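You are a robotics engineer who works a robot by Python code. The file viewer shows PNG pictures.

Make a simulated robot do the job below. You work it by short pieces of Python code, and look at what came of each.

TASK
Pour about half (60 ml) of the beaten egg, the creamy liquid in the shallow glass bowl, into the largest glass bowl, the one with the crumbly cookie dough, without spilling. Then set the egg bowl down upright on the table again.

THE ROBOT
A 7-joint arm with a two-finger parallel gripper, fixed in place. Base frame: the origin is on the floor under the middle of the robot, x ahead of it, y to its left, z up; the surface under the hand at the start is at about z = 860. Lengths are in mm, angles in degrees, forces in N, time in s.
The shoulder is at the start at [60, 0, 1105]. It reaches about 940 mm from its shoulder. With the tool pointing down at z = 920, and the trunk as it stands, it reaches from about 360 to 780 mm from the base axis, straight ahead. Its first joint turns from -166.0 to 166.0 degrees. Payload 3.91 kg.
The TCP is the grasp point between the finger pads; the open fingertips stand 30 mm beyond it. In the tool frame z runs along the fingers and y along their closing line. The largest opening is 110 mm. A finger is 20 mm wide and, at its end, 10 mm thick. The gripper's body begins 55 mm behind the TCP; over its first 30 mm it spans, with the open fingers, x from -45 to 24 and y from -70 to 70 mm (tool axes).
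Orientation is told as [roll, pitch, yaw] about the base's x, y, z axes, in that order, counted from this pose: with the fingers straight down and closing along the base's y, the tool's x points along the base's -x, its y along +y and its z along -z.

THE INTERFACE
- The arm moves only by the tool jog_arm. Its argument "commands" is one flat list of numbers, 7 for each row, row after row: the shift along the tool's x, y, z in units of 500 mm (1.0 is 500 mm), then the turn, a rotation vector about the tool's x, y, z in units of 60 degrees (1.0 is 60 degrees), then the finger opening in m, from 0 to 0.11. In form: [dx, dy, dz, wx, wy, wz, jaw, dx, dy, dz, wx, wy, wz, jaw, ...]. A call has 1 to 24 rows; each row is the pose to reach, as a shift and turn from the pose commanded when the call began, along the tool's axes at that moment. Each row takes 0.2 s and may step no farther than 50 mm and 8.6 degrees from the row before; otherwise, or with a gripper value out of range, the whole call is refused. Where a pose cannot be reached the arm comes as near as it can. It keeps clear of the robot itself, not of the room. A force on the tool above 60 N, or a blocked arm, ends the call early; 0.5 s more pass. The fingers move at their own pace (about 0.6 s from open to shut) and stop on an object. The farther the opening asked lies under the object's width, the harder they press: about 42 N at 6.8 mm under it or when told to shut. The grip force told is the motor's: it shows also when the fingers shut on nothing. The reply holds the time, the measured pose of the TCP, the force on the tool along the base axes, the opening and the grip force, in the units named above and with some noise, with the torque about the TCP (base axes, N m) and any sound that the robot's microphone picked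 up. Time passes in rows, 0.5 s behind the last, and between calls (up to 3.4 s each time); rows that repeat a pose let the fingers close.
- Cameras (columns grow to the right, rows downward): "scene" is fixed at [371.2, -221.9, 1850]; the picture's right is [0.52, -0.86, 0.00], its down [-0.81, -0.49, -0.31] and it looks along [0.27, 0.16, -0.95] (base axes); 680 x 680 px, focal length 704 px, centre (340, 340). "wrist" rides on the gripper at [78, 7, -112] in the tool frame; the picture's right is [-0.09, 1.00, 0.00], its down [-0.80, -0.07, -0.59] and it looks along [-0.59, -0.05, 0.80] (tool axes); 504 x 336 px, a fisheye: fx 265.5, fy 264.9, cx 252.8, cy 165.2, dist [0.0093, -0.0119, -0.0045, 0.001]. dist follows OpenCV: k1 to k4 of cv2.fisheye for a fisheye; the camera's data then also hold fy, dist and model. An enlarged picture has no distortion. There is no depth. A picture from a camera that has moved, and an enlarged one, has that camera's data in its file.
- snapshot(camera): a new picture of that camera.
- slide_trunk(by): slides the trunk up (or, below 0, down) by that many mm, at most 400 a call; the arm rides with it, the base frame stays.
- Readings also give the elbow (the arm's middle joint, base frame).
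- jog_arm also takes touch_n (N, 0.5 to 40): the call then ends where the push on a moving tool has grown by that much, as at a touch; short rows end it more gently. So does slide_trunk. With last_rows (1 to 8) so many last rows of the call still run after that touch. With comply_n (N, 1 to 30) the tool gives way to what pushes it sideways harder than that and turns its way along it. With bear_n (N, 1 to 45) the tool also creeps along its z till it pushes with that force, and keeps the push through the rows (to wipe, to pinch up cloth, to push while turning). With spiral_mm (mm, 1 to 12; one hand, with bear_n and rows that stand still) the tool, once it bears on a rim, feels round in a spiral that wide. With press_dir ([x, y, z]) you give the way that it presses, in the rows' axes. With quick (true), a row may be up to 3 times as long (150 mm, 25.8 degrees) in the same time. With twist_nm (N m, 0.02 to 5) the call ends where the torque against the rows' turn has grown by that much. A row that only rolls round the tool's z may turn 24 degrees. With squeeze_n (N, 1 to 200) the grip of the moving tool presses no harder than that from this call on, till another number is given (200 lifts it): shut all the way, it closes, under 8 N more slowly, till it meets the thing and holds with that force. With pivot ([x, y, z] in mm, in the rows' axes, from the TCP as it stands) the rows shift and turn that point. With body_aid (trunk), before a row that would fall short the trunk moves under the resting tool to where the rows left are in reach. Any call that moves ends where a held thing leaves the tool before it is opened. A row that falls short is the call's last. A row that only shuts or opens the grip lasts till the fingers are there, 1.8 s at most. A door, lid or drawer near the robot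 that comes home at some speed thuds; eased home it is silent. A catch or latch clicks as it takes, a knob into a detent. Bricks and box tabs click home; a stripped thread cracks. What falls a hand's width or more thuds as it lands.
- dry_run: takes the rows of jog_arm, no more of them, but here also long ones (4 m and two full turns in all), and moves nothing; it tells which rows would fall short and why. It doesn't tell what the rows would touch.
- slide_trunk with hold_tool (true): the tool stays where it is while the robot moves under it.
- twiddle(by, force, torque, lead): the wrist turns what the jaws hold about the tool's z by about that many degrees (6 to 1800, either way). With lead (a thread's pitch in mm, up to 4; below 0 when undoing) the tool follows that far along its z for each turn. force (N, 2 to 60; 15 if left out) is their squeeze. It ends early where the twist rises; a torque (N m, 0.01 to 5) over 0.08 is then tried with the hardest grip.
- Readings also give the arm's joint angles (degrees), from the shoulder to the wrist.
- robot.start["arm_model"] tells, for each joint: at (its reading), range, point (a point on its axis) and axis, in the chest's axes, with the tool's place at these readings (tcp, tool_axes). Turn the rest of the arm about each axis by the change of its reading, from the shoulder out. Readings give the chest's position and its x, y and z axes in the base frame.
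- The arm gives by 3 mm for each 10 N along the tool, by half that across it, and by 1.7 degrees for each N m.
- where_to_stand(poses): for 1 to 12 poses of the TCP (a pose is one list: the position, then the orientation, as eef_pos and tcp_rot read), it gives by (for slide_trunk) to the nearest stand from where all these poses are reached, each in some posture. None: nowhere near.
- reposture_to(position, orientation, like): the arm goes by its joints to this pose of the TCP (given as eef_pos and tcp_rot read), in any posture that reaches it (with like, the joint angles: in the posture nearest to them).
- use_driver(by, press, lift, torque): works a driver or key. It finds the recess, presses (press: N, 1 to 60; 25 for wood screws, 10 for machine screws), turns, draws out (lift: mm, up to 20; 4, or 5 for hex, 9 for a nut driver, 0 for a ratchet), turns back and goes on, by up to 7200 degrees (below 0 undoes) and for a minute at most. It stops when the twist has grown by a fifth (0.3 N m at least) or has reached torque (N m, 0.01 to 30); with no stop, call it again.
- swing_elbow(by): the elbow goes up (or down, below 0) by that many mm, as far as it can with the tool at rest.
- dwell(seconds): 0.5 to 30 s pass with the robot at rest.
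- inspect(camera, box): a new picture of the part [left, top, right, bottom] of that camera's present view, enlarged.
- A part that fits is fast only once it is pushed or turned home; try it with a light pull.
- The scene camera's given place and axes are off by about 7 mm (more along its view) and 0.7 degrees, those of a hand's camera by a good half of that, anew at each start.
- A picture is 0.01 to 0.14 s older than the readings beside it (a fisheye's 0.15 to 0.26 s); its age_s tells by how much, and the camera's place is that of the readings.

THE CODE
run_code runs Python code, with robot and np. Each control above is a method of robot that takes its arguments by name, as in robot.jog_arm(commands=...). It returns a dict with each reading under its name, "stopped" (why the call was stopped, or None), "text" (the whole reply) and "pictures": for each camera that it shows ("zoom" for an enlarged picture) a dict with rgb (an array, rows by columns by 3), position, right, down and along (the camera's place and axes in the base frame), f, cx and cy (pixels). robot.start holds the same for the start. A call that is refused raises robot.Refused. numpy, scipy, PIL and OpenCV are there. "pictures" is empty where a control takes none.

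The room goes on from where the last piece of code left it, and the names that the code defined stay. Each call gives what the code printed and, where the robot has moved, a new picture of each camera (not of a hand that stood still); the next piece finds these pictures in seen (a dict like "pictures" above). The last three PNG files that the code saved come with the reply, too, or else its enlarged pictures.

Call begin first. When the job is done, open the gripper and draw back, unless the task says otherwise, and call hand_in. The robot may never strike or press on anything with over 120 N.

Request:
begin()

```text
The code runs in /workdir/runs/start0.
t: 0.0
eef_pos: [442.0, -81.8, 1229.3]
tcp_rot: [0.0, 0.0, 0.0]
wrist_force: [-0.1, 0.3, 0.0]
torque: [-0.01, 0.01, 0.0]
grip_width: 109.9
gripper_force: 0.0
joint angles: [-2.0, 0.8, -14.2, 103.6, 0.2, 75.6, -12.2]
elbow: [101.2, -6.4, 1485.1]
trunk travel left (down, up): [-550.0, 60.0]
chest position: [-0.2, 0.1, 1104.4]
chest axes: [[1.0, 0.0004, 0.0], [-0.0004, 1.0, -0.0001], [0.0, 0.0001, 1.0]]
at 0 s; pictures: scene, wrist
```

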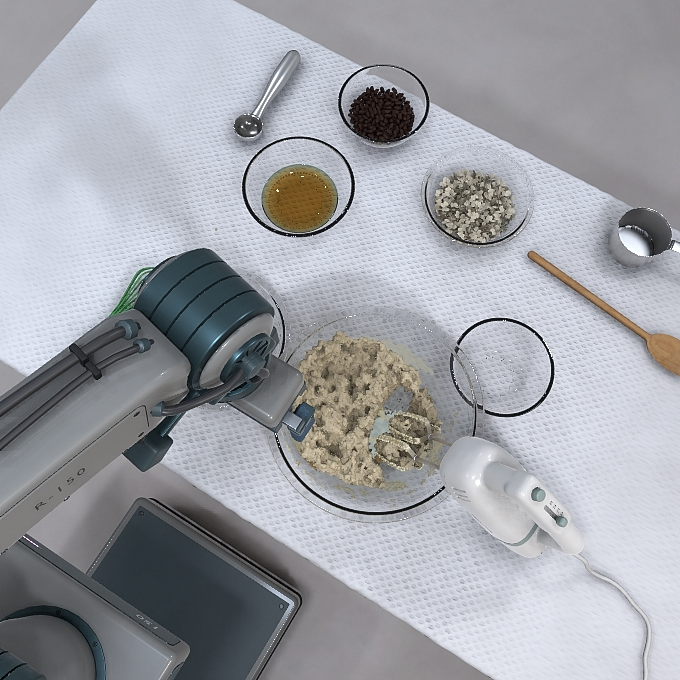

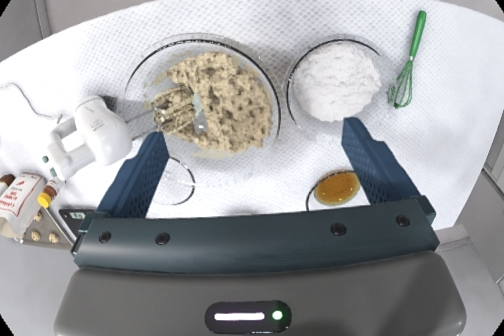

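```python
print(robot.start.keys())
print(robot.start['arm_model'])
for k,v in robot.start['pictures'].items():
    print(k,{a:b for a,b in v.items() if a!='rgb'})
r=robot.inspect(camera='scene',box=[200,30,560,290])
r=robot.inspect(camera='scene',box=[400,270,600,470])
r=robot.inspect(camera='wrist',box=[240,0,504,230])
```

```text
dict_keys(['stopped', 'text', 't', 'eef_pos', 'tcp_rot', 'wrist_force', 'torque', 'grip_width', 'gripper_force', 'joint angles', 'elbow', 'trunk travel left (down, up)', 'chest position', 'chest axes', 'pictures', 'arm_model'])
{'at': [-2.01, 0.83, -14.19, 103.6, 0.21, 75.6, -12.25], 'range': [[-164.0, 164.0], [-84.0, 118.0], [-147.0, 147.0], [2.0, 147.0], [-164.0, 164.0], [-115.0, 115.0], [-172.0, 172.0]], 'point': [[60.0, -0.1, -159.9], [60.0, -0.1, 0.1], [61.6, 0.0, 114.1], [102.4, -7.9, 379.5], [217.6, -32.7, 388.3], [442.9, -81.5, 329.1], [442.9, -81.5, 259.1]], 'axis': [[0.0, 0.0001, -1.0], [-0.0351, 0.9994, 0.0001], [0.0144, 0.0005, 0.9999], [0.211, 0.9775, -0.0035], [0.9466, -0.2052, -0.2487], [0.2119, 0.9773, 0.0002], [0.0001, 0.0001, -1.0]], 'slides': [False, False, False, False, False, False, False], 'tcp': [442.9, -81.5, 124.1], 'tool_axes': [[-1.0, -0.0003, -0.0001], [-0.0003, 1.0, 0.0001], [0.0001, 0.0001, -1.0]]}
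scene {'position': array([ 371.2, -221.9, 1850. ]), 'right': array([ 0.5153, -0.857 ,  0.    ]), 'down': array([-0.815 , -0.49  , -0.3092]), 'along': array([ 0.265 ,  0.1593, -0.951 ]), 'f': 704.1, 'cx': 340.0, 'cy': 340.0, 'age_s': 0.023}
wrist {'position': array([ 364.9,  -75.2, 1340.1]), 'right': array([ 8.840e-02,  9.961e-01, -4.000e-04]), 'down': array([ 0.8008, -0.0708,  0.5948]), 'along': array([ 0.5924, -0.0529, -0.8039]), 'f': 265.5, 'cx': 252.8, 'cy': 165.2, 'fy': 264.9, 'dist': array([ 0.0093, -0.0119, -0.0045,  0.001 ]), 'model': 'fisheye', 'age_s': 0.217}
at 0 s; pictures: 002_zoom.png, 003_zoom.png, 004_zoom.png
```

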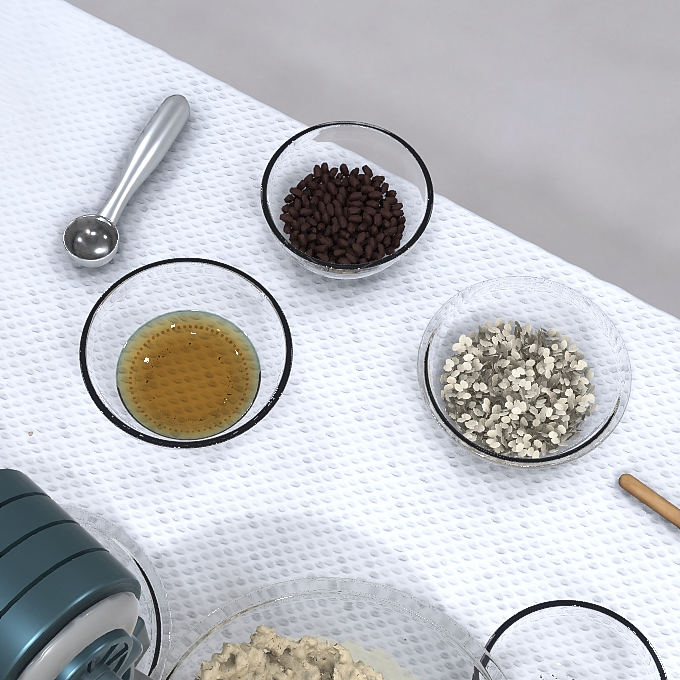

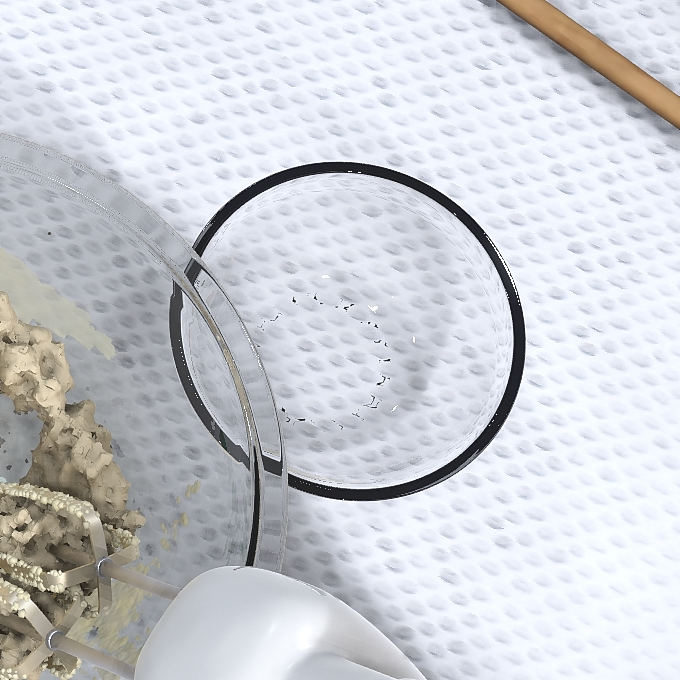

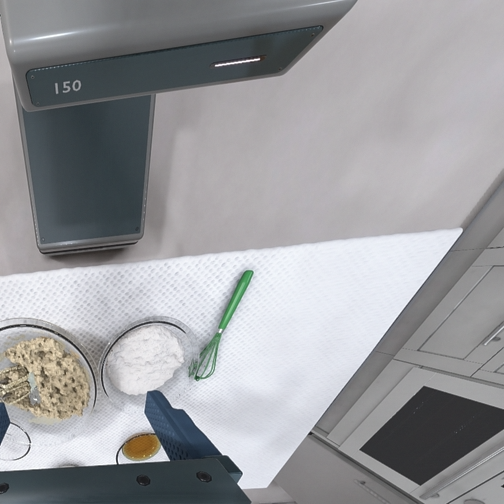

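```python
r=robot.inspect(camera='wrist',box=[0,120,170,290])
r=robot.inspect(camera='scene',box=[235,125,365,255])
r=robot.inspect(camera='wrist',box=[270,20,420,170])
```

```text
at 0 s; pictures: 005_zoom.png, 006_zoom.png, 007_zoom.png
```

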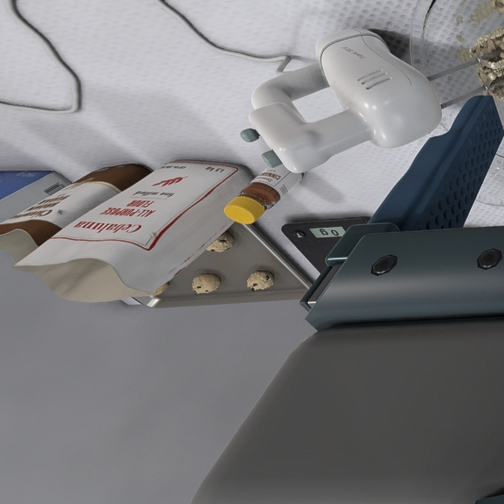

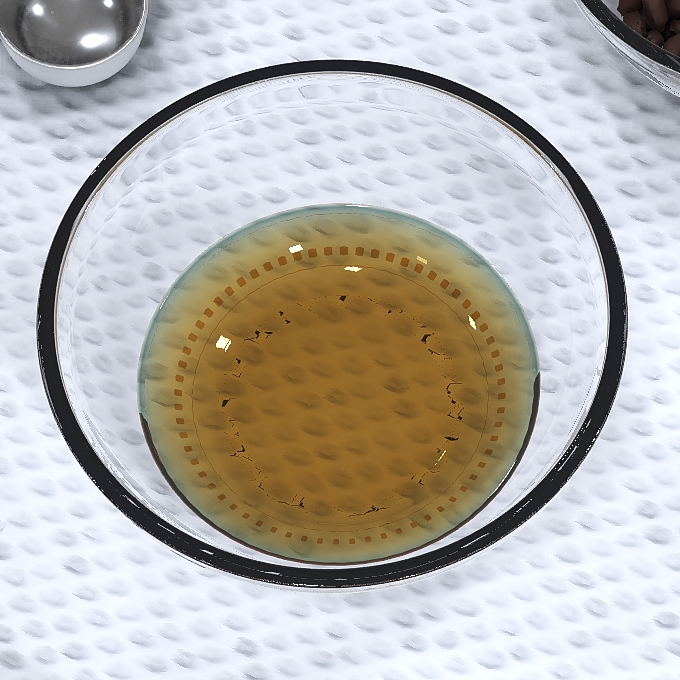

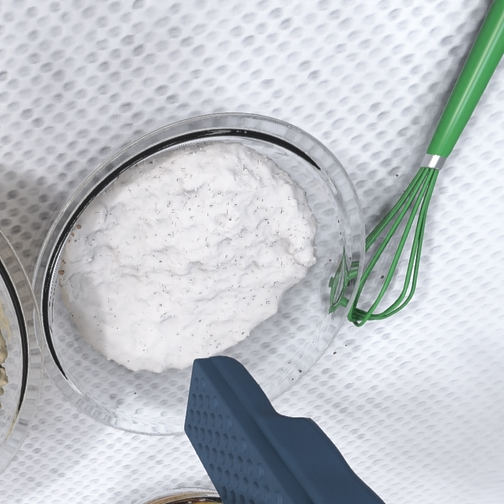

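```python
import cv2, json
from scipy.spatial.transform import Rotation as Rot, Slerp
from scipy.optimize import least_squares
from PIL import Image
R0=np.diag([-1.,1.,-1.])
def rpy2R(r): return Rot.from_euler('xyz',r,degrees=True).as_matrix()@R0
def R2rpy(R): return Rot.from_matrix(R@R0.T).as_euler('xyz',degrees=True)
def ray(cam,u,v):
    x=(u-cam['cx'])/cam['f']; y=(v-cam['cy'])/cam.get('fy',cam['f'])
    if cam.get('model')=='fisheye':
        td=np.hypot(x,y); k=cam['dist']; t=td
        for _ in range(20):
            t=td/(1+k[0]*t**2+k[1]*t**4+k[2]*t**6+k[3]*t**8)
        s=np.sin(t)/max(td,1e-9); d=np.array([x*s,y*s,np.cos(t)])
    else: d=np.array([x,y,1.])
    d=d[0]*np.array(cam['right'])+d[1]*np.array(cam['down'])+d[2]*np.array(cam['along'])
    return d/np.linalg.norm(d)
def onz(cam,u,v,z):
    d=ray(cam,u,v); p=np.array(cam['position']); return p+d*(z-p[2])/d[2]
def proj(cam,P):
    P=np.atleast_2d(P)-np.array(cam['position'])
    x=P@cam['right'];y=P@cam['down'];z=P@cam['along']
    if cam.get('model')=='fisheye':
        r=np.hypot(x,y);t=np.arctan2(r,z);k=cam['dist']
        td=t*(1+k[0]*t**2+k[1]*t**4+k[2]*t**6+k[3]*t**8)
        a=x/np.maximum(r,1e-9)*td;b=y/np.maximum(r,1e-9)*td
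    else: a=x/z;b=y/z
    return np.c_[cam['cx']+cam['f']*a,cam['cy']+cam.get('fy',cam['f'])*b]
sc=robot.start['pictures']['scene']
for n,(u,v),z in [('egg c',(299,187),920),('egg L',(243,187),920),('egg R',(355,187),920),('dough c',(376,412),970),('doughL',(268,412),970),('doughR',(484,412),970),('choc',(384,104),920),('nuts',(478,196),920),('empty',(502,367),920),('spoon',(248,126),870),('spoon end',(293,53),870),('wood',(531,256),865),('mixer',(470,465),980),('beater',(405,440),930),('edge',(240,2),860),('edge2',(680,230),860),('nearedge',(0,360),860),('nearedge2',(490,678),860)]:
    print(n,onz(sc,u,v,z).round(0))
wc=robot.start['pictures']['wrist']
for n,(u,v),z in [('flour',(336,87),940),('dough',(203,105),970),('whisk',(402,95),870),('whisk2',(421,12),870)]:
    print(n,onz(wc,u,v,z).round(0))
```

```text
egg c [805. 110. 920.]
egg L [762. 182. 920.]
egg R [848.  39. 920.]
dough c [ 557. -163.  970.]
doughL [487. -46. 970.]
doughR [ 628. -281.  970.]
choc [997.  74. 920.]
nuts [ 929. -126.  920.]
empty [ 711. -277.  920.]
spoon [880. 259. 870.]
spoon end [1040.  273.  870.]
wood [ 912. -238.  865.]
mixer [ 558. -296.  980.]
beater [ 553. -212.  930.]
edge [1090.  415.  860.]
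edge2 [1074. -417.  860.]
nearedge [364. 355. 860.]
nearedge2 [ 356. -455.  860.]
flour [514.  47. 940.]
dough [ 517. -165.  970.]
whisk [558. 217. 870.]
whisk2 [381. 241. 870.]
at 0 s; pictures: none, as the robot has not moved
```

```python
class S: pass
st=S(); st.p=np.array([442.5,-81.6,1228.9]); st.R=rpy2R([0,0,0]); st.jaw=0.11; st.last=None
def rows_for(poses,jaw,p0=None,Rs=None):
    p0=st.p if p0 is None else p0; Rs=st.R if Rs is None else Rs
    out=[]
    for i,(p,R) in enumerate(poses):
        d=Rs.T@(np.array(p)-p0)/500
        w=Rot.from_matrix(Rs.T@R).as_rotvec(degrees=True)/60
        j=jaw[i] if hasattr(jaw,'__len__') else jaw
        out+=list(d)+list(w)+[j]
    return [float(x) for x in out]
def brief(r):
    print('t',r['t'],'pos',r['eef_pos'],'rot',r['tcp_rot'],'F',r['wrist_force'],'T',r['torque'],'w',r['grip_width'],'gf',r['gripper_force'],'stop',r['stopped'])
def run(poses,jaw=None,quiet=False,**kw):
    jaw=st.jaw if jaw is None else jaw
    for i in range(0,len(poses),24):
        ch=poses[i:i+24]; jj=jaw[i:i+24] if hasattr(jaw,'__len__') else jaw
        r=robot.jog_arm(commands=rows_for(ch,jj),**kw)
        st.last=r; st.jaw=jj[-1] if hasattr(jj,'__len__') else jj
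        if r['stopped']:
            st.p=np.array(r['eef_pos'],float); st.R=rpy2R(r['tcp_rot']); print('STOPPED',r['text']); return r
        st.p=np.array(ch[-1][0],float); st.R=ch[-1][1]
    if not quiet: brief(r)
    return r
def interp(p,R,step=30,astep=5,smooth=True,p0=None,Rs=None,n=None):
    p0=st.p if p0 is None else p0; Rs=st.R if Rs is None else Rs
    p=np.array(p,float); ang=np.degrees(Rot.from_matrix(Rs.T@R).magnitude())
    if n is None: n=max(1,int(np.ceil(max(np.linalg.norm(p-p0)/step,ang/astep)*(1.57 if smooth else 1))))
    sl=Slerp([0,1],Rot.from_matrix([Rs,R]))
    out=[]
    for i in range(1,n+1):
        s=i/n
        if smooth: s=(1-np.cos(np.pi*s))/2
        out.append((p0+(p-p0)*s,sl(min(s,1)).as_matrix()))
    return out
def go(p,R=None,jaw=None,step=30,astep=5,smooth=True,n=None,**kw):
    if R is None: R=st.R
    elif np.shape(R)==(3,): R=rpy2R(R)
    return run(interp(p,R,step,astep,smooth,n=n),jaw,**kw)
def save(name,rgb): Image.fromarray(np.asarray(rgb).astype(np.uint8)).save(name)
r=go([650,100,1150],[0,0,0],step=40)
print(r['text'])
```

```text
t 2.8 pos [651.9, 100.8, 1151.8] rot [0.0, 0.1, 0.0] F [0.8, 0.7, 0.2] T [-0.01, 0.04, -0.01] w 109.9 gf 0.1 stop None
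t: 2.8
eef_pos: [651.9, 100.8, 1151.8]
tcp_rot: [0.0, 0.1, 0.0]
wrist_force: [0.8, 0.7, 0.2]
torque: [-0.01, 0.04, -0.01]
grip_width: 109.9
gripper_force: 0.1
joint angles: [-13.2, 35.4, -6.2, 66.7, 3.6, 78.1, 7.4]
elbow: [302.1, 55.6, 1394.8]
joints allow a turn about the tool's z of: [180.0, -200.0]
trunk travel left (down, up): [-550.0, 60.0]
chest position: [-0.0, 0.1, 1104.4]
chest axes: [[1.0, 0.0, -0.0002], [0.0, 1.0, -0.0001], [0.0002, 0.0001, 1.0]]
at 3 s; pictures: scene, wrist
```

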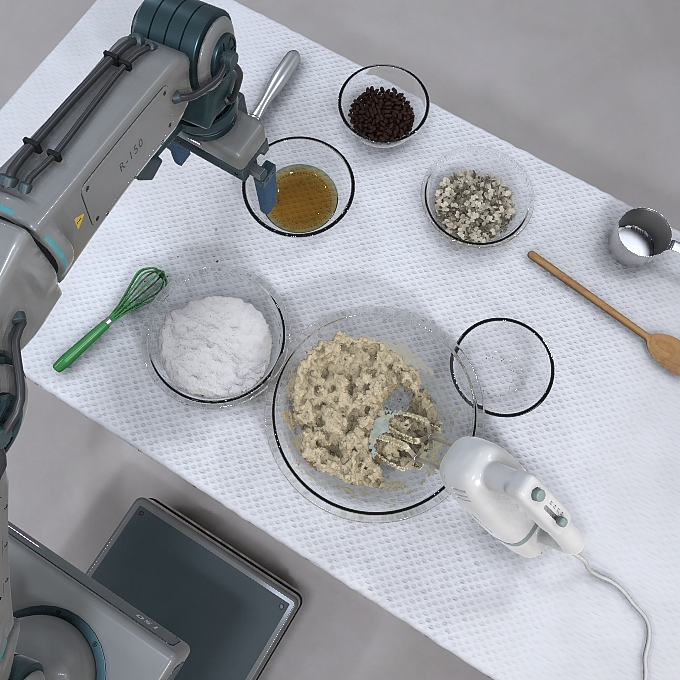

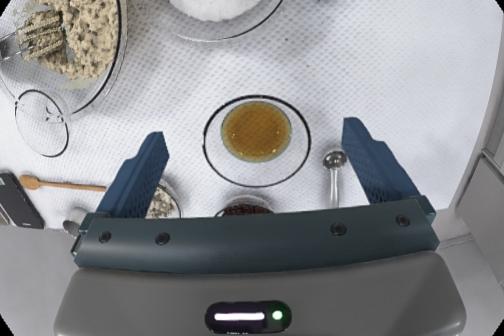

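```python
V={}
def zoom(name,camera,box):
    r=robot.inspect(camera=camera,box=[int(round(b)) for b in box]); c=r['pictures']['zoom']; V[name]=c; return c
robot.dwell(seconds=1.0)
c=zoom('w1','wrist',[190,75,325,210]); print({a:b for a,b in c.items() if a!='rgb'},c['rgb'].shape)
c=zoom('s_egg','scene',[235,125,365,255]); print({a:b for a,b in c.items() if a!='rgb'})
c=zoom('s_dough','scene',[255,290,500,535])
c=zoom('s_flour','scene',[135,255,300,420])
save('a.png',V['w1']['rgb']);save('b.png',V['s_dough']['rgb']);save('c.png',V['s_flour']['rgb'])
```

```text
{'position': array([ 574.7,  106.6, 1263.9]), 'right': array([ 8.850e-02,  9.961e-01, -5.000e-04]), 'down': array([ 0.8009, -0.0708,  0.5946]), 'along': array([ 0.5922, -0.053 , -0.804 ]), 'f': 931.5, 'cx': 233.5, 'cy': 339.5, 'age_s': 0.22} (504, 504, 3)
{'position': array([ 371.2, -221.9, 1850. ]), 'right': array([ 0.5153, -0.857 ,  0.    ]), 'down': array([-0.815 , -0.49  , -0.3092]), 'along': array([ 0.265 ,  0.1593, -0.951 ]), 'f': 3682.9, 'cx': 549.2, 'cy': 1124.6, 'age_s': 0.026}
at 4 s; pictures: scene, wrist, a.png, b.png, c.png
```

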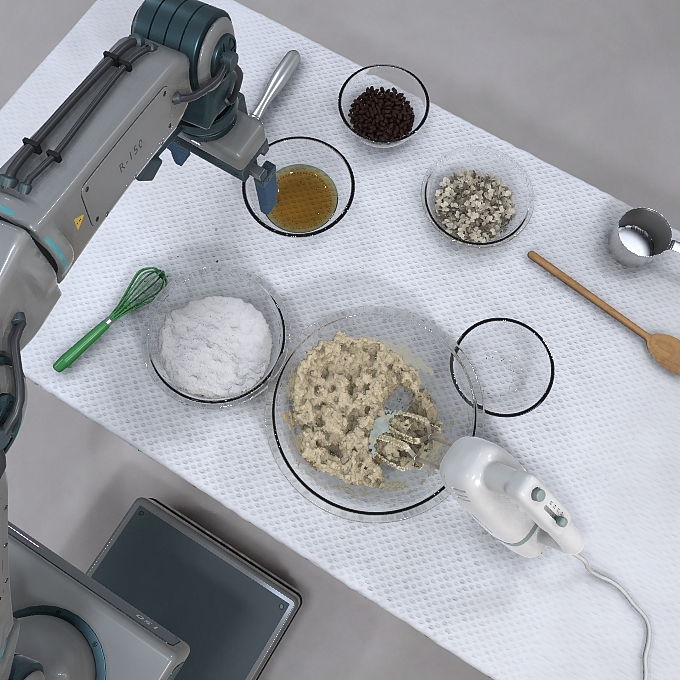

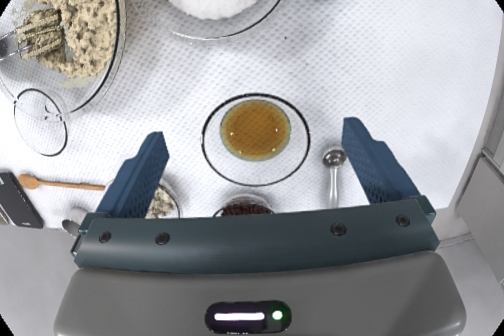

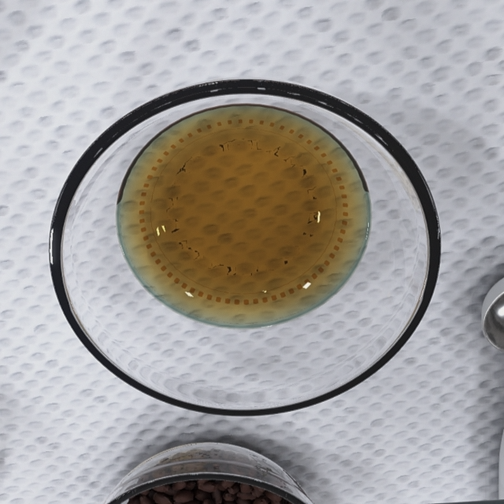

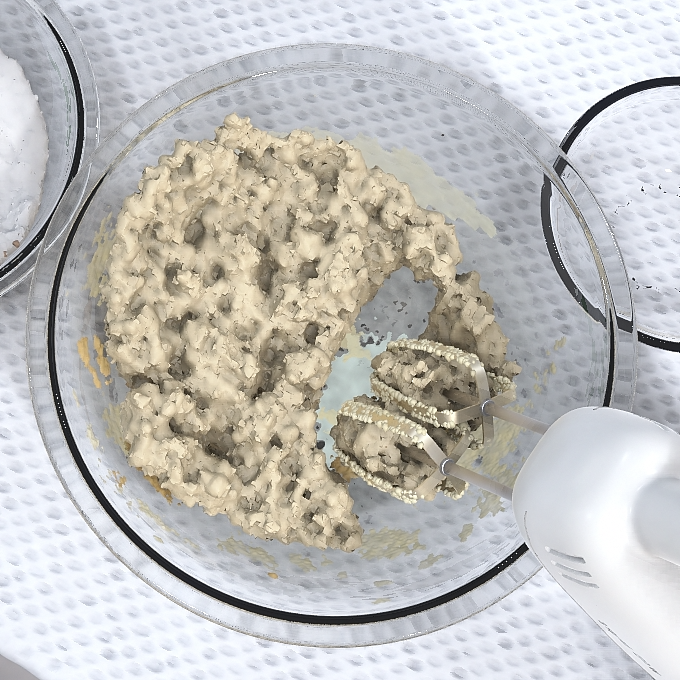

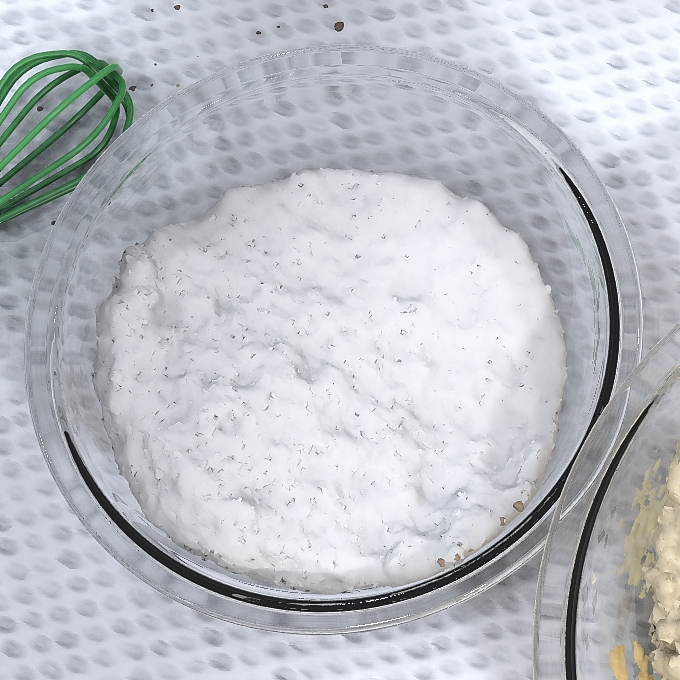

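```python
def wzoom(name,P,half):
    c=robot.snapshot(camera='wrist')['pictures']['wrist']; V[name+'_full']=c
    u,v=proj(c,np.array(P,float))[0]
    b=[max(0,u-half),max(0,v-half),min(504,u+half),min(336,v+half)]
    return zoom(name,'wrist',b)
E=[805,110,910]
go([735,105,1030],[0,0,0]); robot.dwell(seconds=1.0)
c=wzoom('w2',E,100); save('a.png',c['rgb'])
go([640,330,1100],[0,-10,-45],step=40); robot.dwell(seconds=1.0)
c=wzoom('w3',E,75); save('b.png',c['rgb'])
p=np.array([650,330,960]);R=rpy2R([0,-40,-55])
print(robot.dry_run(commands=rows_for([(p,R)],0.11))['text'])
```

```text
t 5.8 pos [737.5, 105.2, 1029.4] rot [0.0, 0.1, 0.0] F [0.2, 0.4, 0.8] T [0.02, -0.02, 0.01] w 109.9 gf 0.1 stop None
t 10.2 pos [641.0, 330.9, 1100.4] rot [0.1, -9.9, -45.2] F [-0.6, 0.4, -0.3] T [0.0, 0.01, 0.01] w 109.9 gf 0.2 stop None
every row is in reach
at 11 s; pictures: scene, wrist, a.png, b.png
```

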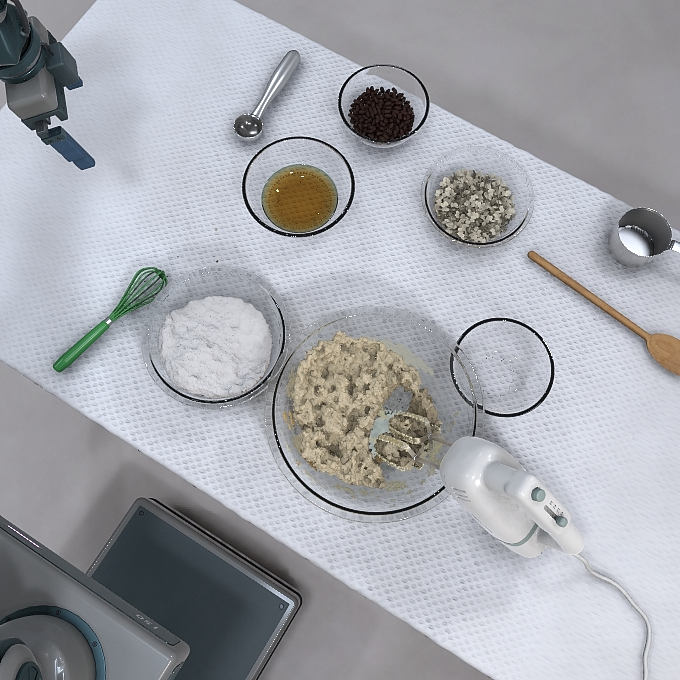

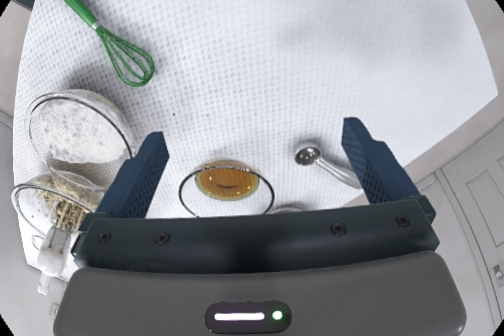

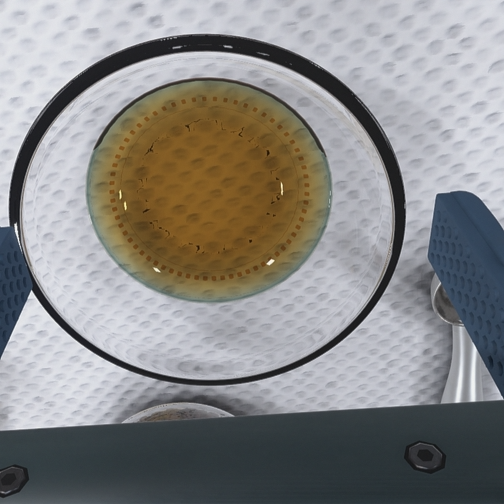

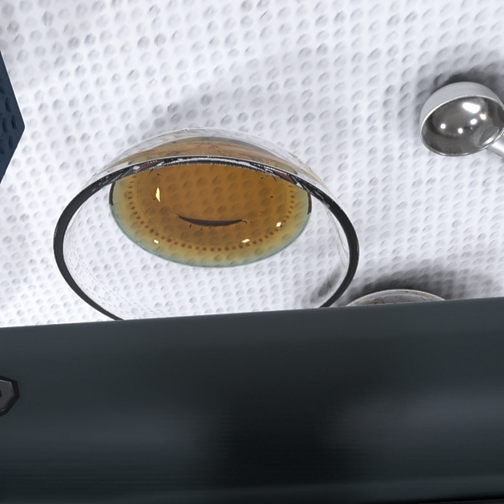

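```python
go([705,255,940],[0,-45,-55],step=30); robot.dwell(seconds=1.0)
c=wzoom('w4',[805,110,895],90); save('a.png',c['rgb'])
```

```text
t 13.8 pos [706.3, 256.2, 939.0] rot [0.0, -44.9, -55.2] F [0.2, 0.8, 0.7] T [0.0, -0.03, 0.01] w 109.9 gf 0.1 stop None
at 15 s; pictures: scene, wrist, a.png
```

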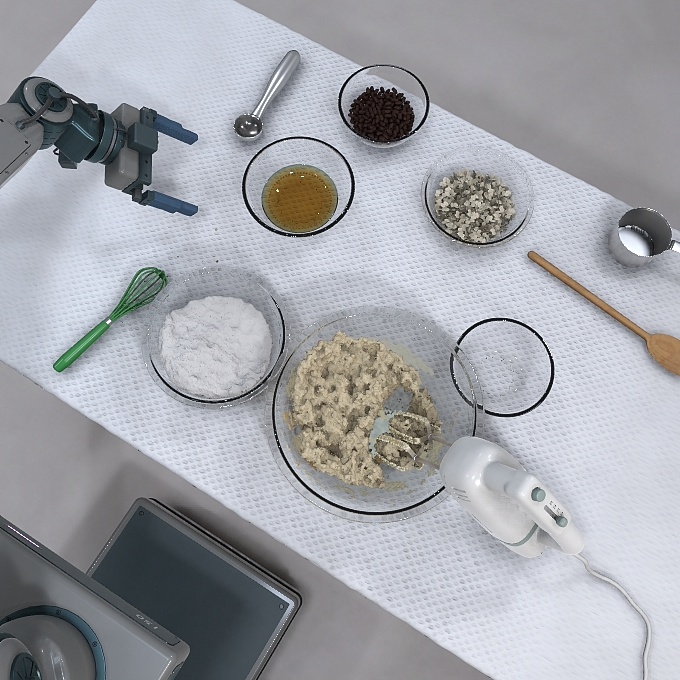

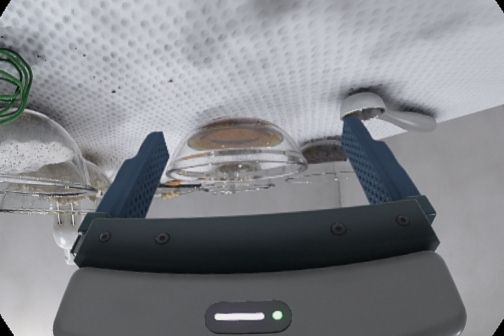

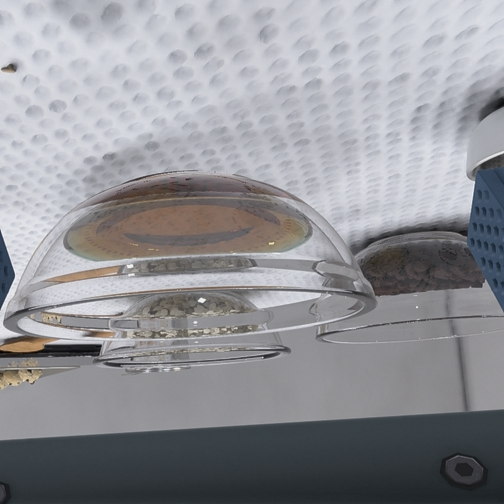

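```python
from scipy.ndimage import map_coordinates
def circ(c,r,n=180,a0=0,a1=360):
    a=np.radians(np.linspace(a0,a1,n,endpoint=False)); return np.c_[c[0]+r*np.cos(a),c[1]+r*np.sin(a),np.full(n,c[2])]
def ransac_ell(pts,tol=1.5,it=600):
    rng=np.random.default_rng(0);best=None
    for _ in range(it):
        e=cv2.fitEllipse(pts[rng.choice(len(pts),6,replace=False)].astype(np.float32))
        if min(e[1])<20 or not np.all(np.isfinite(e[1])): continue
        a=np.radians(e[2]);q=(pts-e[0])@np.array([[np.cos(a),-np.sin(a)],[np.sin(a),np.cos(a)]])
        rr=np.hypot(q[:,0]/(e[1][0]/2),q[:,1]/(e[1][1]/2)); d=np.abs(rr-1)*np.linalg.norm(q,axis=1)/np.maximum(rr,1e-6)
        m=d<tol
        if best is None or m.sum()>best.sum(): best=m
    return pts[best]
def rim_pts(cam,ell,band=14,thr=95):
    g=cam['rgb'].astype(float).mean(2); cx,cy,a,b=ell; out=[];inn=[]
    for t in np.radians(np.arange(0,360,2)):
        e=np.array([a*np.cos(t),b*np.sin(t)]);L=np.linalg.norm(e);e/=L
        s=np.arange(L-band,L+band,0.25); xs=cx+e[0]*s;ys=cy+e[1]*s
        v=map_coordinates(g,[ys,xs],order=1,mode='nearest'); k=np.where(v<thr)[0]
        if len(k) and k[-1]<len(s)-2 and k[0]>1:
            out.append([xs[k[-1]]+.5,ys[k[-1]]+.5]); inn.append([xs[k[0]]+.5,ys[k[0]]+.5])
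    return ransac_ell(np.array(out)),ransac_ell(np.array(inn))
ells={'s_egg':(333,324,288,257),'w1':(245,246,190,163),'w2':(207,209,193,170),'w3':(206,245,148,88)}
RP={k:rim_pts(V[k],e,band=22) for k,e in ells.items()}
print({k:(len(v[0]),len(v[1])) for k,v in RP.items()})
def fitc(P,x0):
    def f(x):
        o=[]
        for k,pts in P.items():
            q=np.array([onz(V[k],u,v,x[2]) for u,v in pts]); o+=list(np.hypot(q[:,0]-x[0],q[:,1]-x[1])-x[3])
        return o
    s=least_squares(f,x0,loss='soft_l1'); return s.x.round(1),np.std(s.fun).round(2)
for ks in [['w1','w2','w3'],['w1','w2','w3','s_egg'],['w2','w3'],['w1','w2']]:
    print(ks,fitc({k:RP[k][0] for k in ks},[805,110,920,78]),fitc({k:RP[k][1] for k in ks},[805,110,920,78]))
for k in RP:
  for z in [915,920,925,930]:
    q=np.array([onz(V[k],u,v,z) for u,v in RP[k][0]]); s=least_squares(lambda x:np.hypot(q[:,0]-x[0],q[:,1]-x[1])-x[2],[805,110,78]); print(k,z,s.x.round(1),np.std(s.fun).round(2))
```

```text
{'s_egg': (151, 127), 'w1': (161, 166), 'w2': (160, 160), 'w3': (100, 83)}
['w1', 'w2', 'w3'] (array([785.6,  93.5, 924.9,  83.3]), np.float64(1.35)) (array([785.7,  93.6, 926.6,  78.4]), np.float64(1.45))
['w1', 'w2', 'w3', 's_egg'] (array([785.7,  94.1, 926.3,  83. ]), np.float64(8.6)) (array([785.7,  94. , 927.9,  78.2]), np.float64(7.76))
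['w2', 'w3'] (array([784.2,  94.6, 925.4,  82.8]), np.float64(0.88)) (array([784.3,  94.7, 927.2,  77.8]), np.float64(1.06))
['w1', 'w2'] (array([787.1,  93.4, 923.5,  83.6]), np.float64(1.12)) (array([787.4,  93.4, 924.8,  78.9]), np.float64(1.15))
s_egg 915 [808.7 114.   85.3] 0.44
s_egg 920 [806.4 112.2  84.9] 0.43
s_egg 925 [804.1 110.4  84.4] 0.43
s_egg 930 [801.7 108.6  84. ] 0.43
w1 915 [793.5  92.   85.7] 0.18
w1 920 [790.3  92.2  84.5] 0.18
w1 925 [787.2  92.4  83.3] 0.18
w1 930 [784.1  92.6  82.1] 0.17
w2 915 [791.   94.   86.5] 0.16
w2 920 [788.   94.4  84.6] 0.16
w2 925 [785.1  94.8  82.7] 0.15
w2 930 [782.2  95.2  80.8] 0.15
w3 915 [790.3  83.2  86. ] 0.21
w3 920 [786.6  88.9  84.5] 0.21
w3 925 [782.8  94.6  82.9] 0.2
w3 930 [779.  100.3  81.4] 0.2
at 15 s; pictures: none, as the robot has not moved
```

```python
V['s4_full']=seen['scene']; POSE={'s4':(st.p.copy(),st.R.copy())}
E=[786,94,910]
go([690,270,1060],[0,-15,-40],step=35)
go([720,40,1060],[0,0,45],step=35,astep=7); r=robot.dwell(seconds=1.0); brief(r)
c=wzoom('w5',E,90); save('a.png',c['rgb'])
go([700,-30,1100],[0,0,80],step=35,astep=7); r=robot.dwell(seconds=1.0); brief(r)
c=wzoom('w6',E,80); save('b.png',c['rgb'])
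```

```text
t 17.4 pos [690.2, 269.9, 1059.4] rot [0.1, -14.9, -40.0] F [0.6, -0.2, 0.1] T [-0.02, 0.01, -0.02] w 109.9 gf 0.0 stop None
t 21.9 pos [719.7, 39.7, 1060.1] rot [-0.3, -0.1, 45.1] F [-0.8, -0.4, -0.4] T [-0.01, 0.0, -0.03] w 109.9 gf 0.1 stop None
t 22.9 pos [719.6, 39.9, 1060.5] rot [-0.3, -0.1, 45.1] F [-0.5, -0.2, -0.5] T [0.02, 0.01, 0.04] w 109.9 gf 0.1 stop None
t 24.8 pos [700.3, -29.5, 1100.4] rot [0.0, 0.1, 80.0] F [0.6, -0.5, -0.5] T [0.01, -0.02, 0.01] w 109.9 gf 0.0 stop None
t 25.8 pos [700.2, -29.3, 1100.2] rot [0.0, 0.1, 79.9] F [-0.6, 1.5, 0.4] T [0.01, 0.01, 0.02] w 109.9 gf 0.1 stop None
at 26 s; pictures: scene, wrist, a.png, b.png
```

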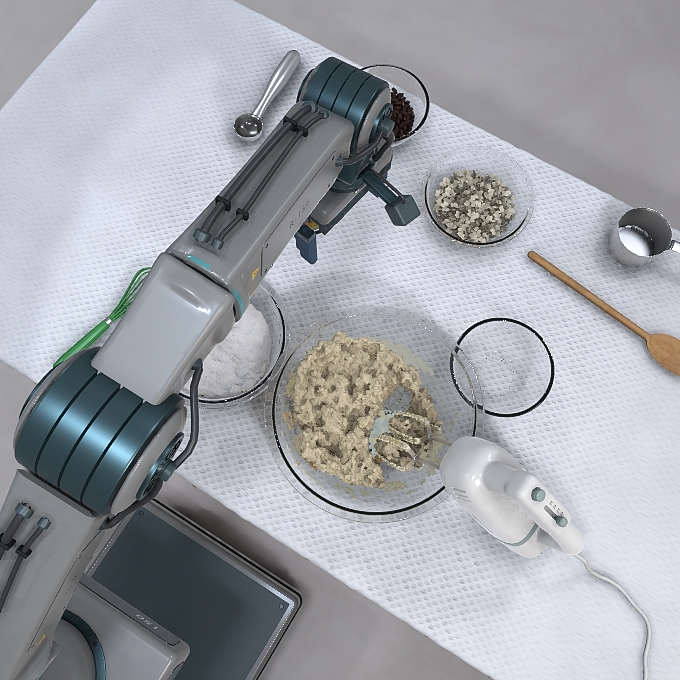

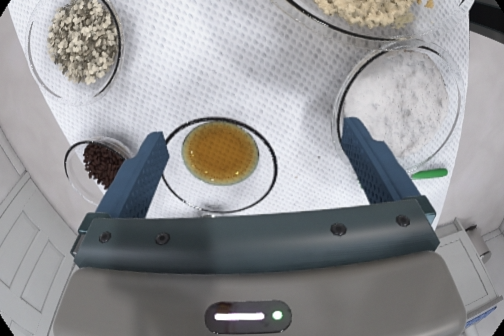

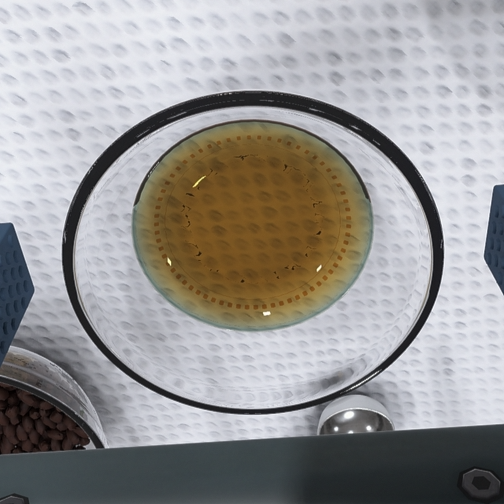

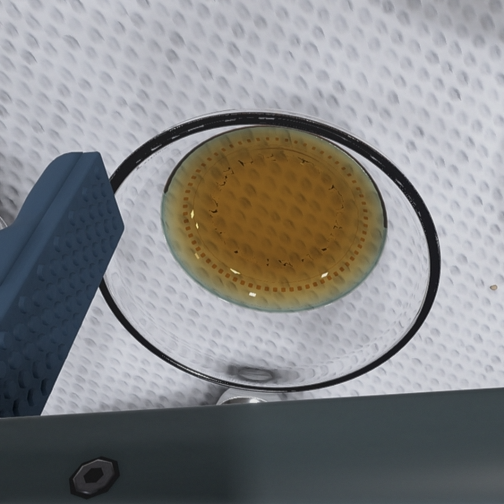

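```python
for i in range(4):
    r=robot.dwell(seconds=4.0); print([l for l in r['text'].split('\n') if 'force' in l or 'torque' in l])
print(r.keys())
RP['w5']=rim_pts(V['w5'],(253,252,185,157),band=20); RP['w6']=rim_pts(V['w6'],(268,251,166,136),band=20)
def adj(cam,d):
    c=dict(cam); M=np.array([cam['right'],cam['down'],cam['along']]).T
    u,_,vt=np.linalg.svd(M); M=u@vt
    c['position']=np.array(cam['position'])+M@d[:3]
    M2=M@Rot.from_rotvec(d[3:6],degrees=True).as_matrix()
    c['right'],c['down'],c['along']=M2.T; return c
def rays(cam,pts):
    if cam.get('model')=='fisheye': return np.array([ray(cam,u,v) for u,v in pts])
    pts=np.asarray(pts,float); d=np.outer((pts[:,0]-cam['cx'])/cam['f'],cam['right'])+np.outer((pts[:,1]-cam['cy'])/cam['f'],cam['down'])+np.array(cam['along'])
    return d/np.linalg.norm(d,axis=1)[:,None]
def onzs(cam,pts,z):
    d=rays(cam,pts);p=np.array(cam['position']); return p+d*((z-p[2])/d[:,2])[:,None]
ks=['w1','w2','w3','w5','w6']
def f(x):
    o=[]
    for k in ks:
        q=onzs(adj(V[k],x[4:10]),RP[k][0],x[2]); e=np.hypot(q[:,0]-x[0],q[:,1]-x[1])-x[3]; o+=list(e/0.6*np.sqrt(4/len(e)))
    o+=list(x[4:7]/3)+list(x[7:10]/0.4)
    return o
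s=least_squares(f,[786,94,925,83,0,0,0,0,0,0]); print(s.x.round(2),np.sqrt(np.diag(np.linalg.inv(s.jac.T@s.jac))).round(2)); dW=s.x[4:10]; x=s.x
for k in ks:
    q=onzs(adj(V[k],dW),RP[k][0],x[2]); t=least_squares(lambda x:np.hypot(q[:,0]-x[0],q[:,1]-x[1])-x[2],[805,110,78]); print(k,t.x.round(1),np.std(t.fun).round(2))
```

```text
['wrist_force: [-0.1, -0.8, -0.8]', 'mean force: [-0.05, -0.09, 0.04]', 'torque: [0.03, 0.0, -0.02]', 'gripper_force: 0.0']
['wrist_force: [-0.3, -0.5, -1.1]', 'mean force: [0.17, -0.17, -0.04]', 'torque: [0.02, 0.01, 0.0]', 'gripper_force: 0.0']
['wrist_force: [0.1, -0.7, 0.0]', 'mean force: [-0.01, -0.06, 0.11]', 'torque: [0.0, 0.05, -0.01]', 'gripper_force: 0.0']
['wrist_force: [-0.1, 0.0, 0.5]', 'mean force: [-0.04, 0.17, 0.01]', 'torque: [0.02, 0.0, 0.02]', 'gripper_force: 0.1']
dict_keys(['stopped', 'text', 't', 'eef_pos', 'tcp_rot', 'wrist_force', 'mean force', 'torque', 'grip_width', 'gripper_force', 'joint angles', 'elbow', 'trunk travel left (down, up)', 'chest position', 'chest axes', 'pictures'])
[ 7.8405e+02  9.4160e+01  9.1646e+02  8.4550e+01 -1.2900e+00 -3.1300e+00
 -1.1700e+00  4.8000e-01  2.8000e-01 -1.4000e-01] [0.3  0.34 2.66 0.32 1.03 1.66 2.55 0.15 0.14 0.19]
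w1 [784.6  93.4  84.5] 0.1
w2 [783.6  94.8  84.9] 0.09
w3 [783.5  94.8  83.9] 0.16
w5 [784.5  93.9  84.6] 0.16
w6 [783.6  94.4  84.3] 0.1
at 42 s; pictures: scene, wrist
```

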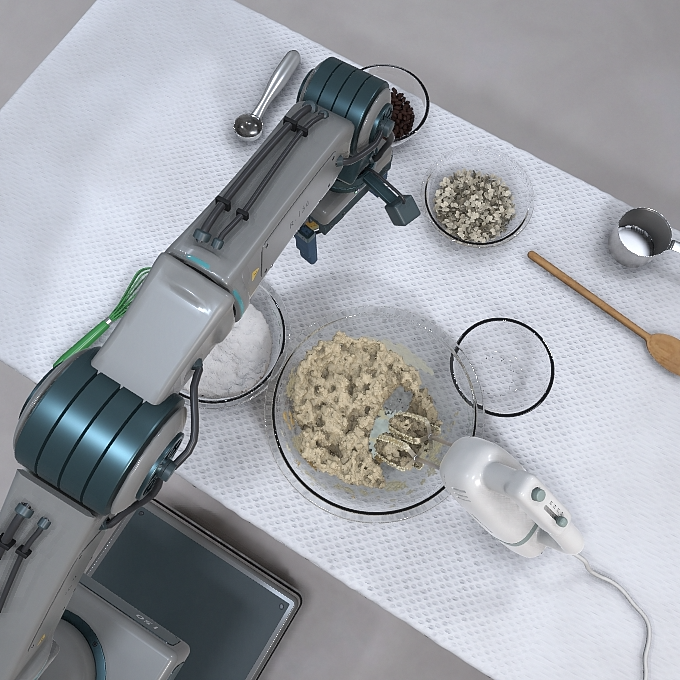

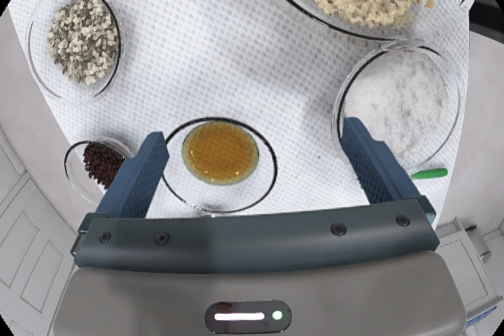

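```python
r=robot.snapshot(camera='wrist'); c=r['pictures']['wrist']; p=np.array(r['eef_pos']);R=rpy2R(r['tcp_rot'])
cL=zoom('fL','wrist',[120,110,200,190]); cR=zoom('fR','wrist',[315,100,395,180])
from PIL import ImageDraw
def draw(cam,sets,name=None,scale=1):
    im=Image.fromarray(cam['rgb'].astype(np.uint8)); 
    if scale!=1: im=im.resize((im.width*scale,im.height*scale),Image.LANCZOS)
    d=ImageDraw.Draw(im)
    for cm,P,col in sets:
        for u,v in proj(cm,P)*scale: d.ellipse([u-1,v-1,u+1,v+1],fill=col)
    if name: im.save(name)
    return im
pts=np.array([[x,y,z] for y in(-55,55) for x in (-10,10) for z in (30,25,20,15,10,5,0)]+[[x,y,30] for y in (-65,65) for x in (-10,10)])
P=p+pts@R.T
ims=[draw(cc,[(cc,P,'red'),(adj(cc,dW),P,'lime')]) for cc in (cL,cR)]
Image.fromarray(np.hstack([np.array(i) for i in ims])).save('a.png')
c4=V['w4']
draw(c4,[(adj(c4,dW),circ([784,94.2,916.5],84.5,90),'lime'),(c4,circ([785.6,93.5,925],83.3,90),'red')],'b.png',2)
```

```text
Traceback (most recent call last):
  File "code11", line 2, in <module>
    r=robot.snapshot(camera='wrist'); c=r['pictures']['wrist']; p=np.array(r['eef_pos']);R=rpy2R(r['tcp_rot'])
                                                                           ~^^^^^^^^^^^
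KeyError: 'eef_pos'
at 42 s; pictures: none, as the robot has not moved
```

```python
r=robot.dwell(seconds=0.5); p=np.array(r['eef_pos']);R=rpy2R(r['tcp_rot'])
cL=zoom('fL','wrist',[120,110,200,190]); cR=zoom('fR','wrist',[315,100,395,180])
print(R.T@(cL['position']-p), R.T@cL['right'],R.T@cL['down'],R.T@cL['along'])
from PIL import ImageDraw
def draw(cam,sets,name=None,scale=1):
    im=Image.fromarray(cam['rgb'].astype(np.uint8)); 
    if scale!=1: im=im.resize((im.width*scale,im.height*scale),Image.LANCZOS)
    d=ImageDraw.Draw(im)
    for cm,P,col in sets:
        for u,v in proj(cm,P)*scale: d.ellipse([u-1,v-1,u+1,v+1],fill=col)
    if name: im.save(name)
    return im
pts=np.array([[x,y,z] for y in(-55,55) for x in (-10,10) for z in (30,25,20,15,10,5,0)]+[[x,y,30] for y in (-65,65) for x in (-10,10)])
P=p+pts@R.T
ims=[draw(cc,[(cc,P,'red'),(adj(cc,dW),P,'lime')]) for cc in (cL,cR)]
Image.fromarray(np.hstack([np.array(i) for i in ims])).save('a.png')
c4=V['w4']
draw(c4,[(adj(c4,dW),circ([784,94.2,916.5],84.5,90),'lime'),(c4,circ([785.6,93.5,925],83.3,90),'red')],'b.png',2)
```

```text
[  79.14496541    7.57189986 -110.8620349 ] [-8.76733467e-02  9.96111635e-01 -3.53019317e-04] [-0.80142921 -0.07087275 -0.59379966] [-0.59153667 -0.05181351  0.8045688 ]
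at 42 s; pictures: scene, wrist, a.png, b.png
```

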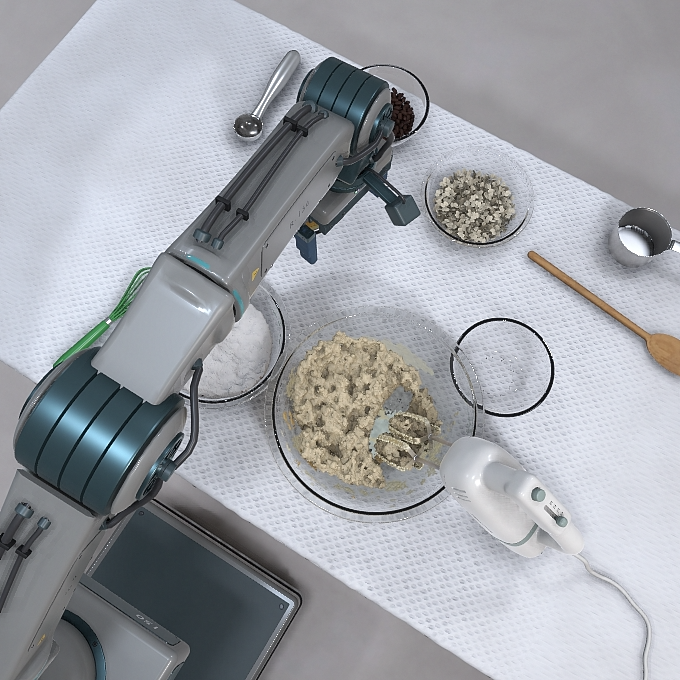

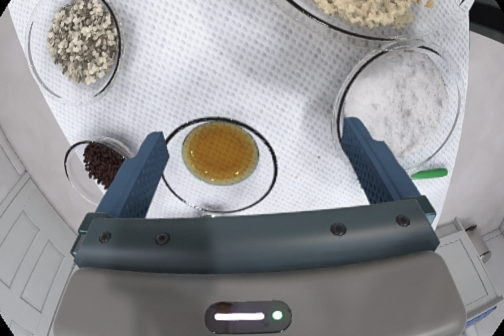

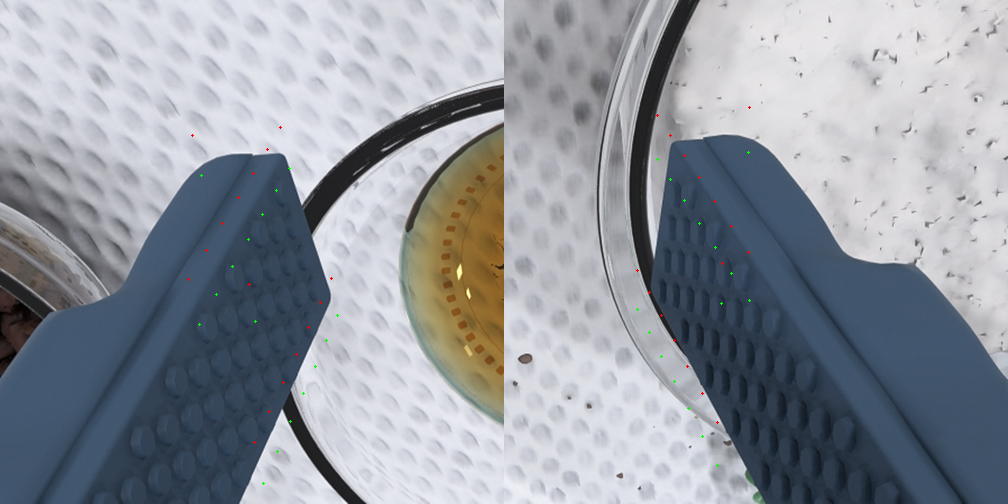

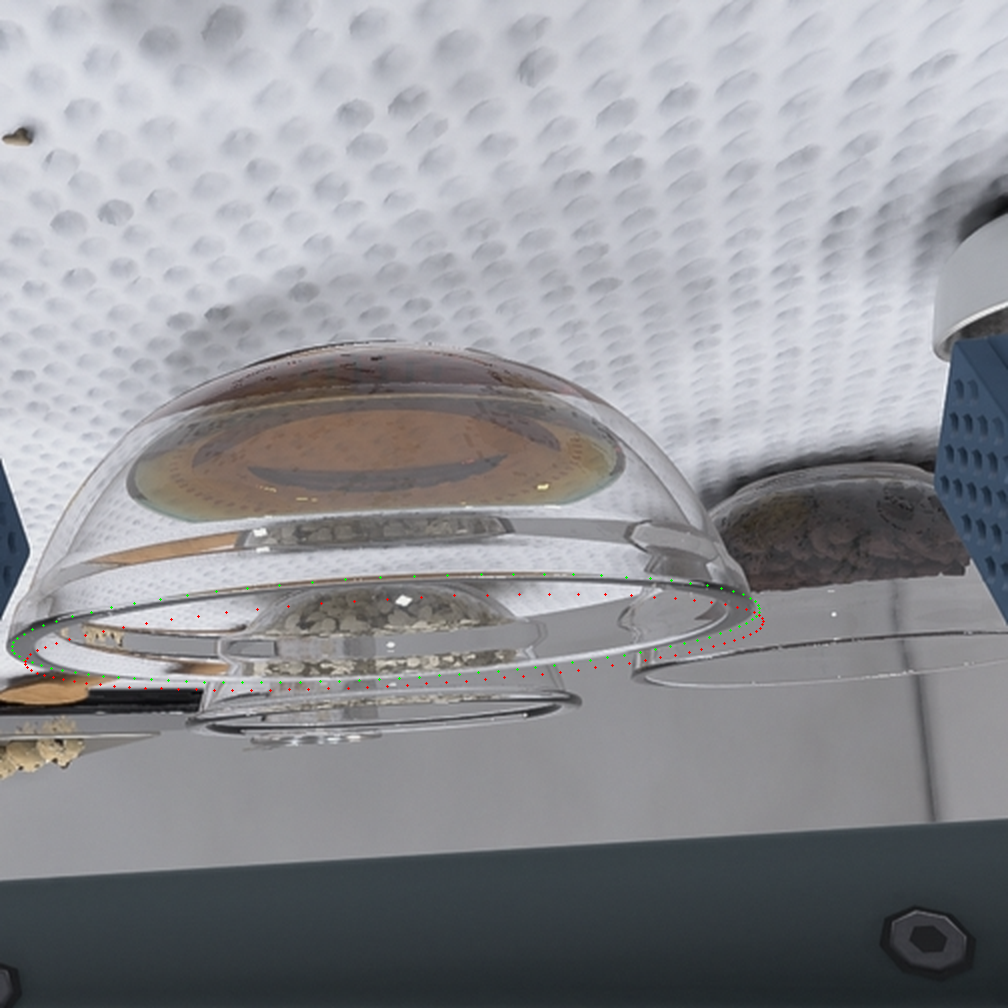

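```python
Pf=p+np.array([[10,-55,30],[-10,-55,30],[10,55,30],[-10,55,30]])@R.T
def fing(d,w):
    Q=p+np.array([[w,-55,30],[-w,-55,30],[w,55,30],[-w,55,30]])@R.T
    a=proj(adj(cL,d),Q[:2])-np.array([[285,154],[331,297]]); b=proj(adj(cR,d),Q[2:])-np.array([[168,142],[146,290]])
    return np.r_[a.ravel(),b.ravel()]
def f(x):
    o=[]
    for k in ks:
        q=onzs(adj(V[k],x[4:10]),RP[k][0],x[2]); e=np.hypot(q[:,0]-x[0],q[:,1]-x[1])-x[3]; o+=list(e/0.6*np.sqrt(4/len(e)))
    o+=list(x[4:7]/3)+list(x[7:10]/0.4)+list(fing(x[4:10],x[10])/10)
    return o
s=least_squares(f,[786,94,925,83,0,0,0,0,0,0,10]); np.set_printoptions(suppress=True,linewidth=150); print(s.x.round(2),np.sqrt(np.diag(np.linalg.inv(s.jac.T@s.jac))).round(2)); dW=s.x[4:10]; x=s.x; print(fing(dW,x[10]).round(1))
EC=x[:3].copy(); ER=x[3]
# liquid edge
def liq_pts(cam,c0,rmax,thr=22):
    im=cam['rgb'].astype(float); sig=(im[...,0]+im[...,1])/2-im[...,2]; g=im.mean(2); gs=im[...,1]-im[...,0]
    out=[]
    for t in np.radians(np.arange(0,360,3)):
        s_=np.arange(rmax*0.55,rmax,0.25); xs=c0[0]+np.cos(t)*s_; ys=c0[1]+np.sin(t)*s_*c0[2]
        v=map_coordinates(im[...,2],[ys,xs],order=1,mode='nearest')
        k=np.where(v>thr)[0]
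        if len(k): out.append([xs[k[0]]+.5,ys[k[0]]+.5])
    return ransac_ell(np.array(out),1.2)
LP={}
for k,c0,rm,thr in [('w1',(243,215,0.88),145,165),('w2',(209,190,0.92),140,165),('w3',(210,205,0.6),118,165),('w5',(253,225,0.88),138,165),('w6',(274,218,0.83),128,165),('s_egg',(338,383,0.9),225,190)]:
    LP[k]=liq_pts(V[k],c0,rm,thr); print(k,len(LP[k]))
def g(y):
    o=[]
    for k in ['w1','w2','w5','w6']:
        q=onzs(adj(V[k],dW),LP[k],y[2]); o+=list(np.hypot(q[:,0]-y[0],q[:,1]-y[1])-y[3])
    return o
t=least_squares(g,[784,94,885,55]); print('liquid',t.x.round(1),np.std(t.fun))
for k in ['w1','w2','w5','w6']:
    # with centre tied to this view's own rim centre
    q=onzs(adj(V[k],dW),RP[k][0],EC[2]); cc=least_squares(lambda x:np.hypot(q[:,0]-x[0],q[:,1]-x[1])-x[2],[785,94,84]).x
    def h(y):
        q=onzs(adj(V[k],dW),LP[k],y[0]); return np.hypot(q[:,0]-cc[0],q[:,1]-cc[1])-y[1]
    u=least_squares(h,[885,55]); print(k,cc.round(1),u.x.round(1),np.std(u.fun).round(2))
im=Image.fromarray(c4['rgb']).resize((1512,1512),Image.LANCZOS).rotate(180).crop((340,420,1512,1060)); im.save('a.png')
```

```text
[784.31  94.22 917.8   84.19  -1.63  -1.67  -0.59   0.55   0.32  -0.18   9.73] [0.27 0.3  1.29 0.27 0.73 0.72 1.23 0.15 0.11 0.18 0.65]
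[  5.5   4.1   6.6   6.  -10.7   7.3  -8.9   7.5]
w1 115
w2 111
w3 71
w5 116
w6 102
s_egg 87
liquid [783.7  93.9 880.7  59.5] 0.5816400881591055
w1 [784.9  93.3  84.2] [879.3  59.8] 0.19
w2 [784.2  94.6  84.5] [879.3  60. ] 0.15
w5 [784.9  94.1  84.2] [879.2  59.7] 0.21
w6 [783.5  94.7  83.9] [879.5  59.6] 0.21
at 42 s; pictures: a.png
```

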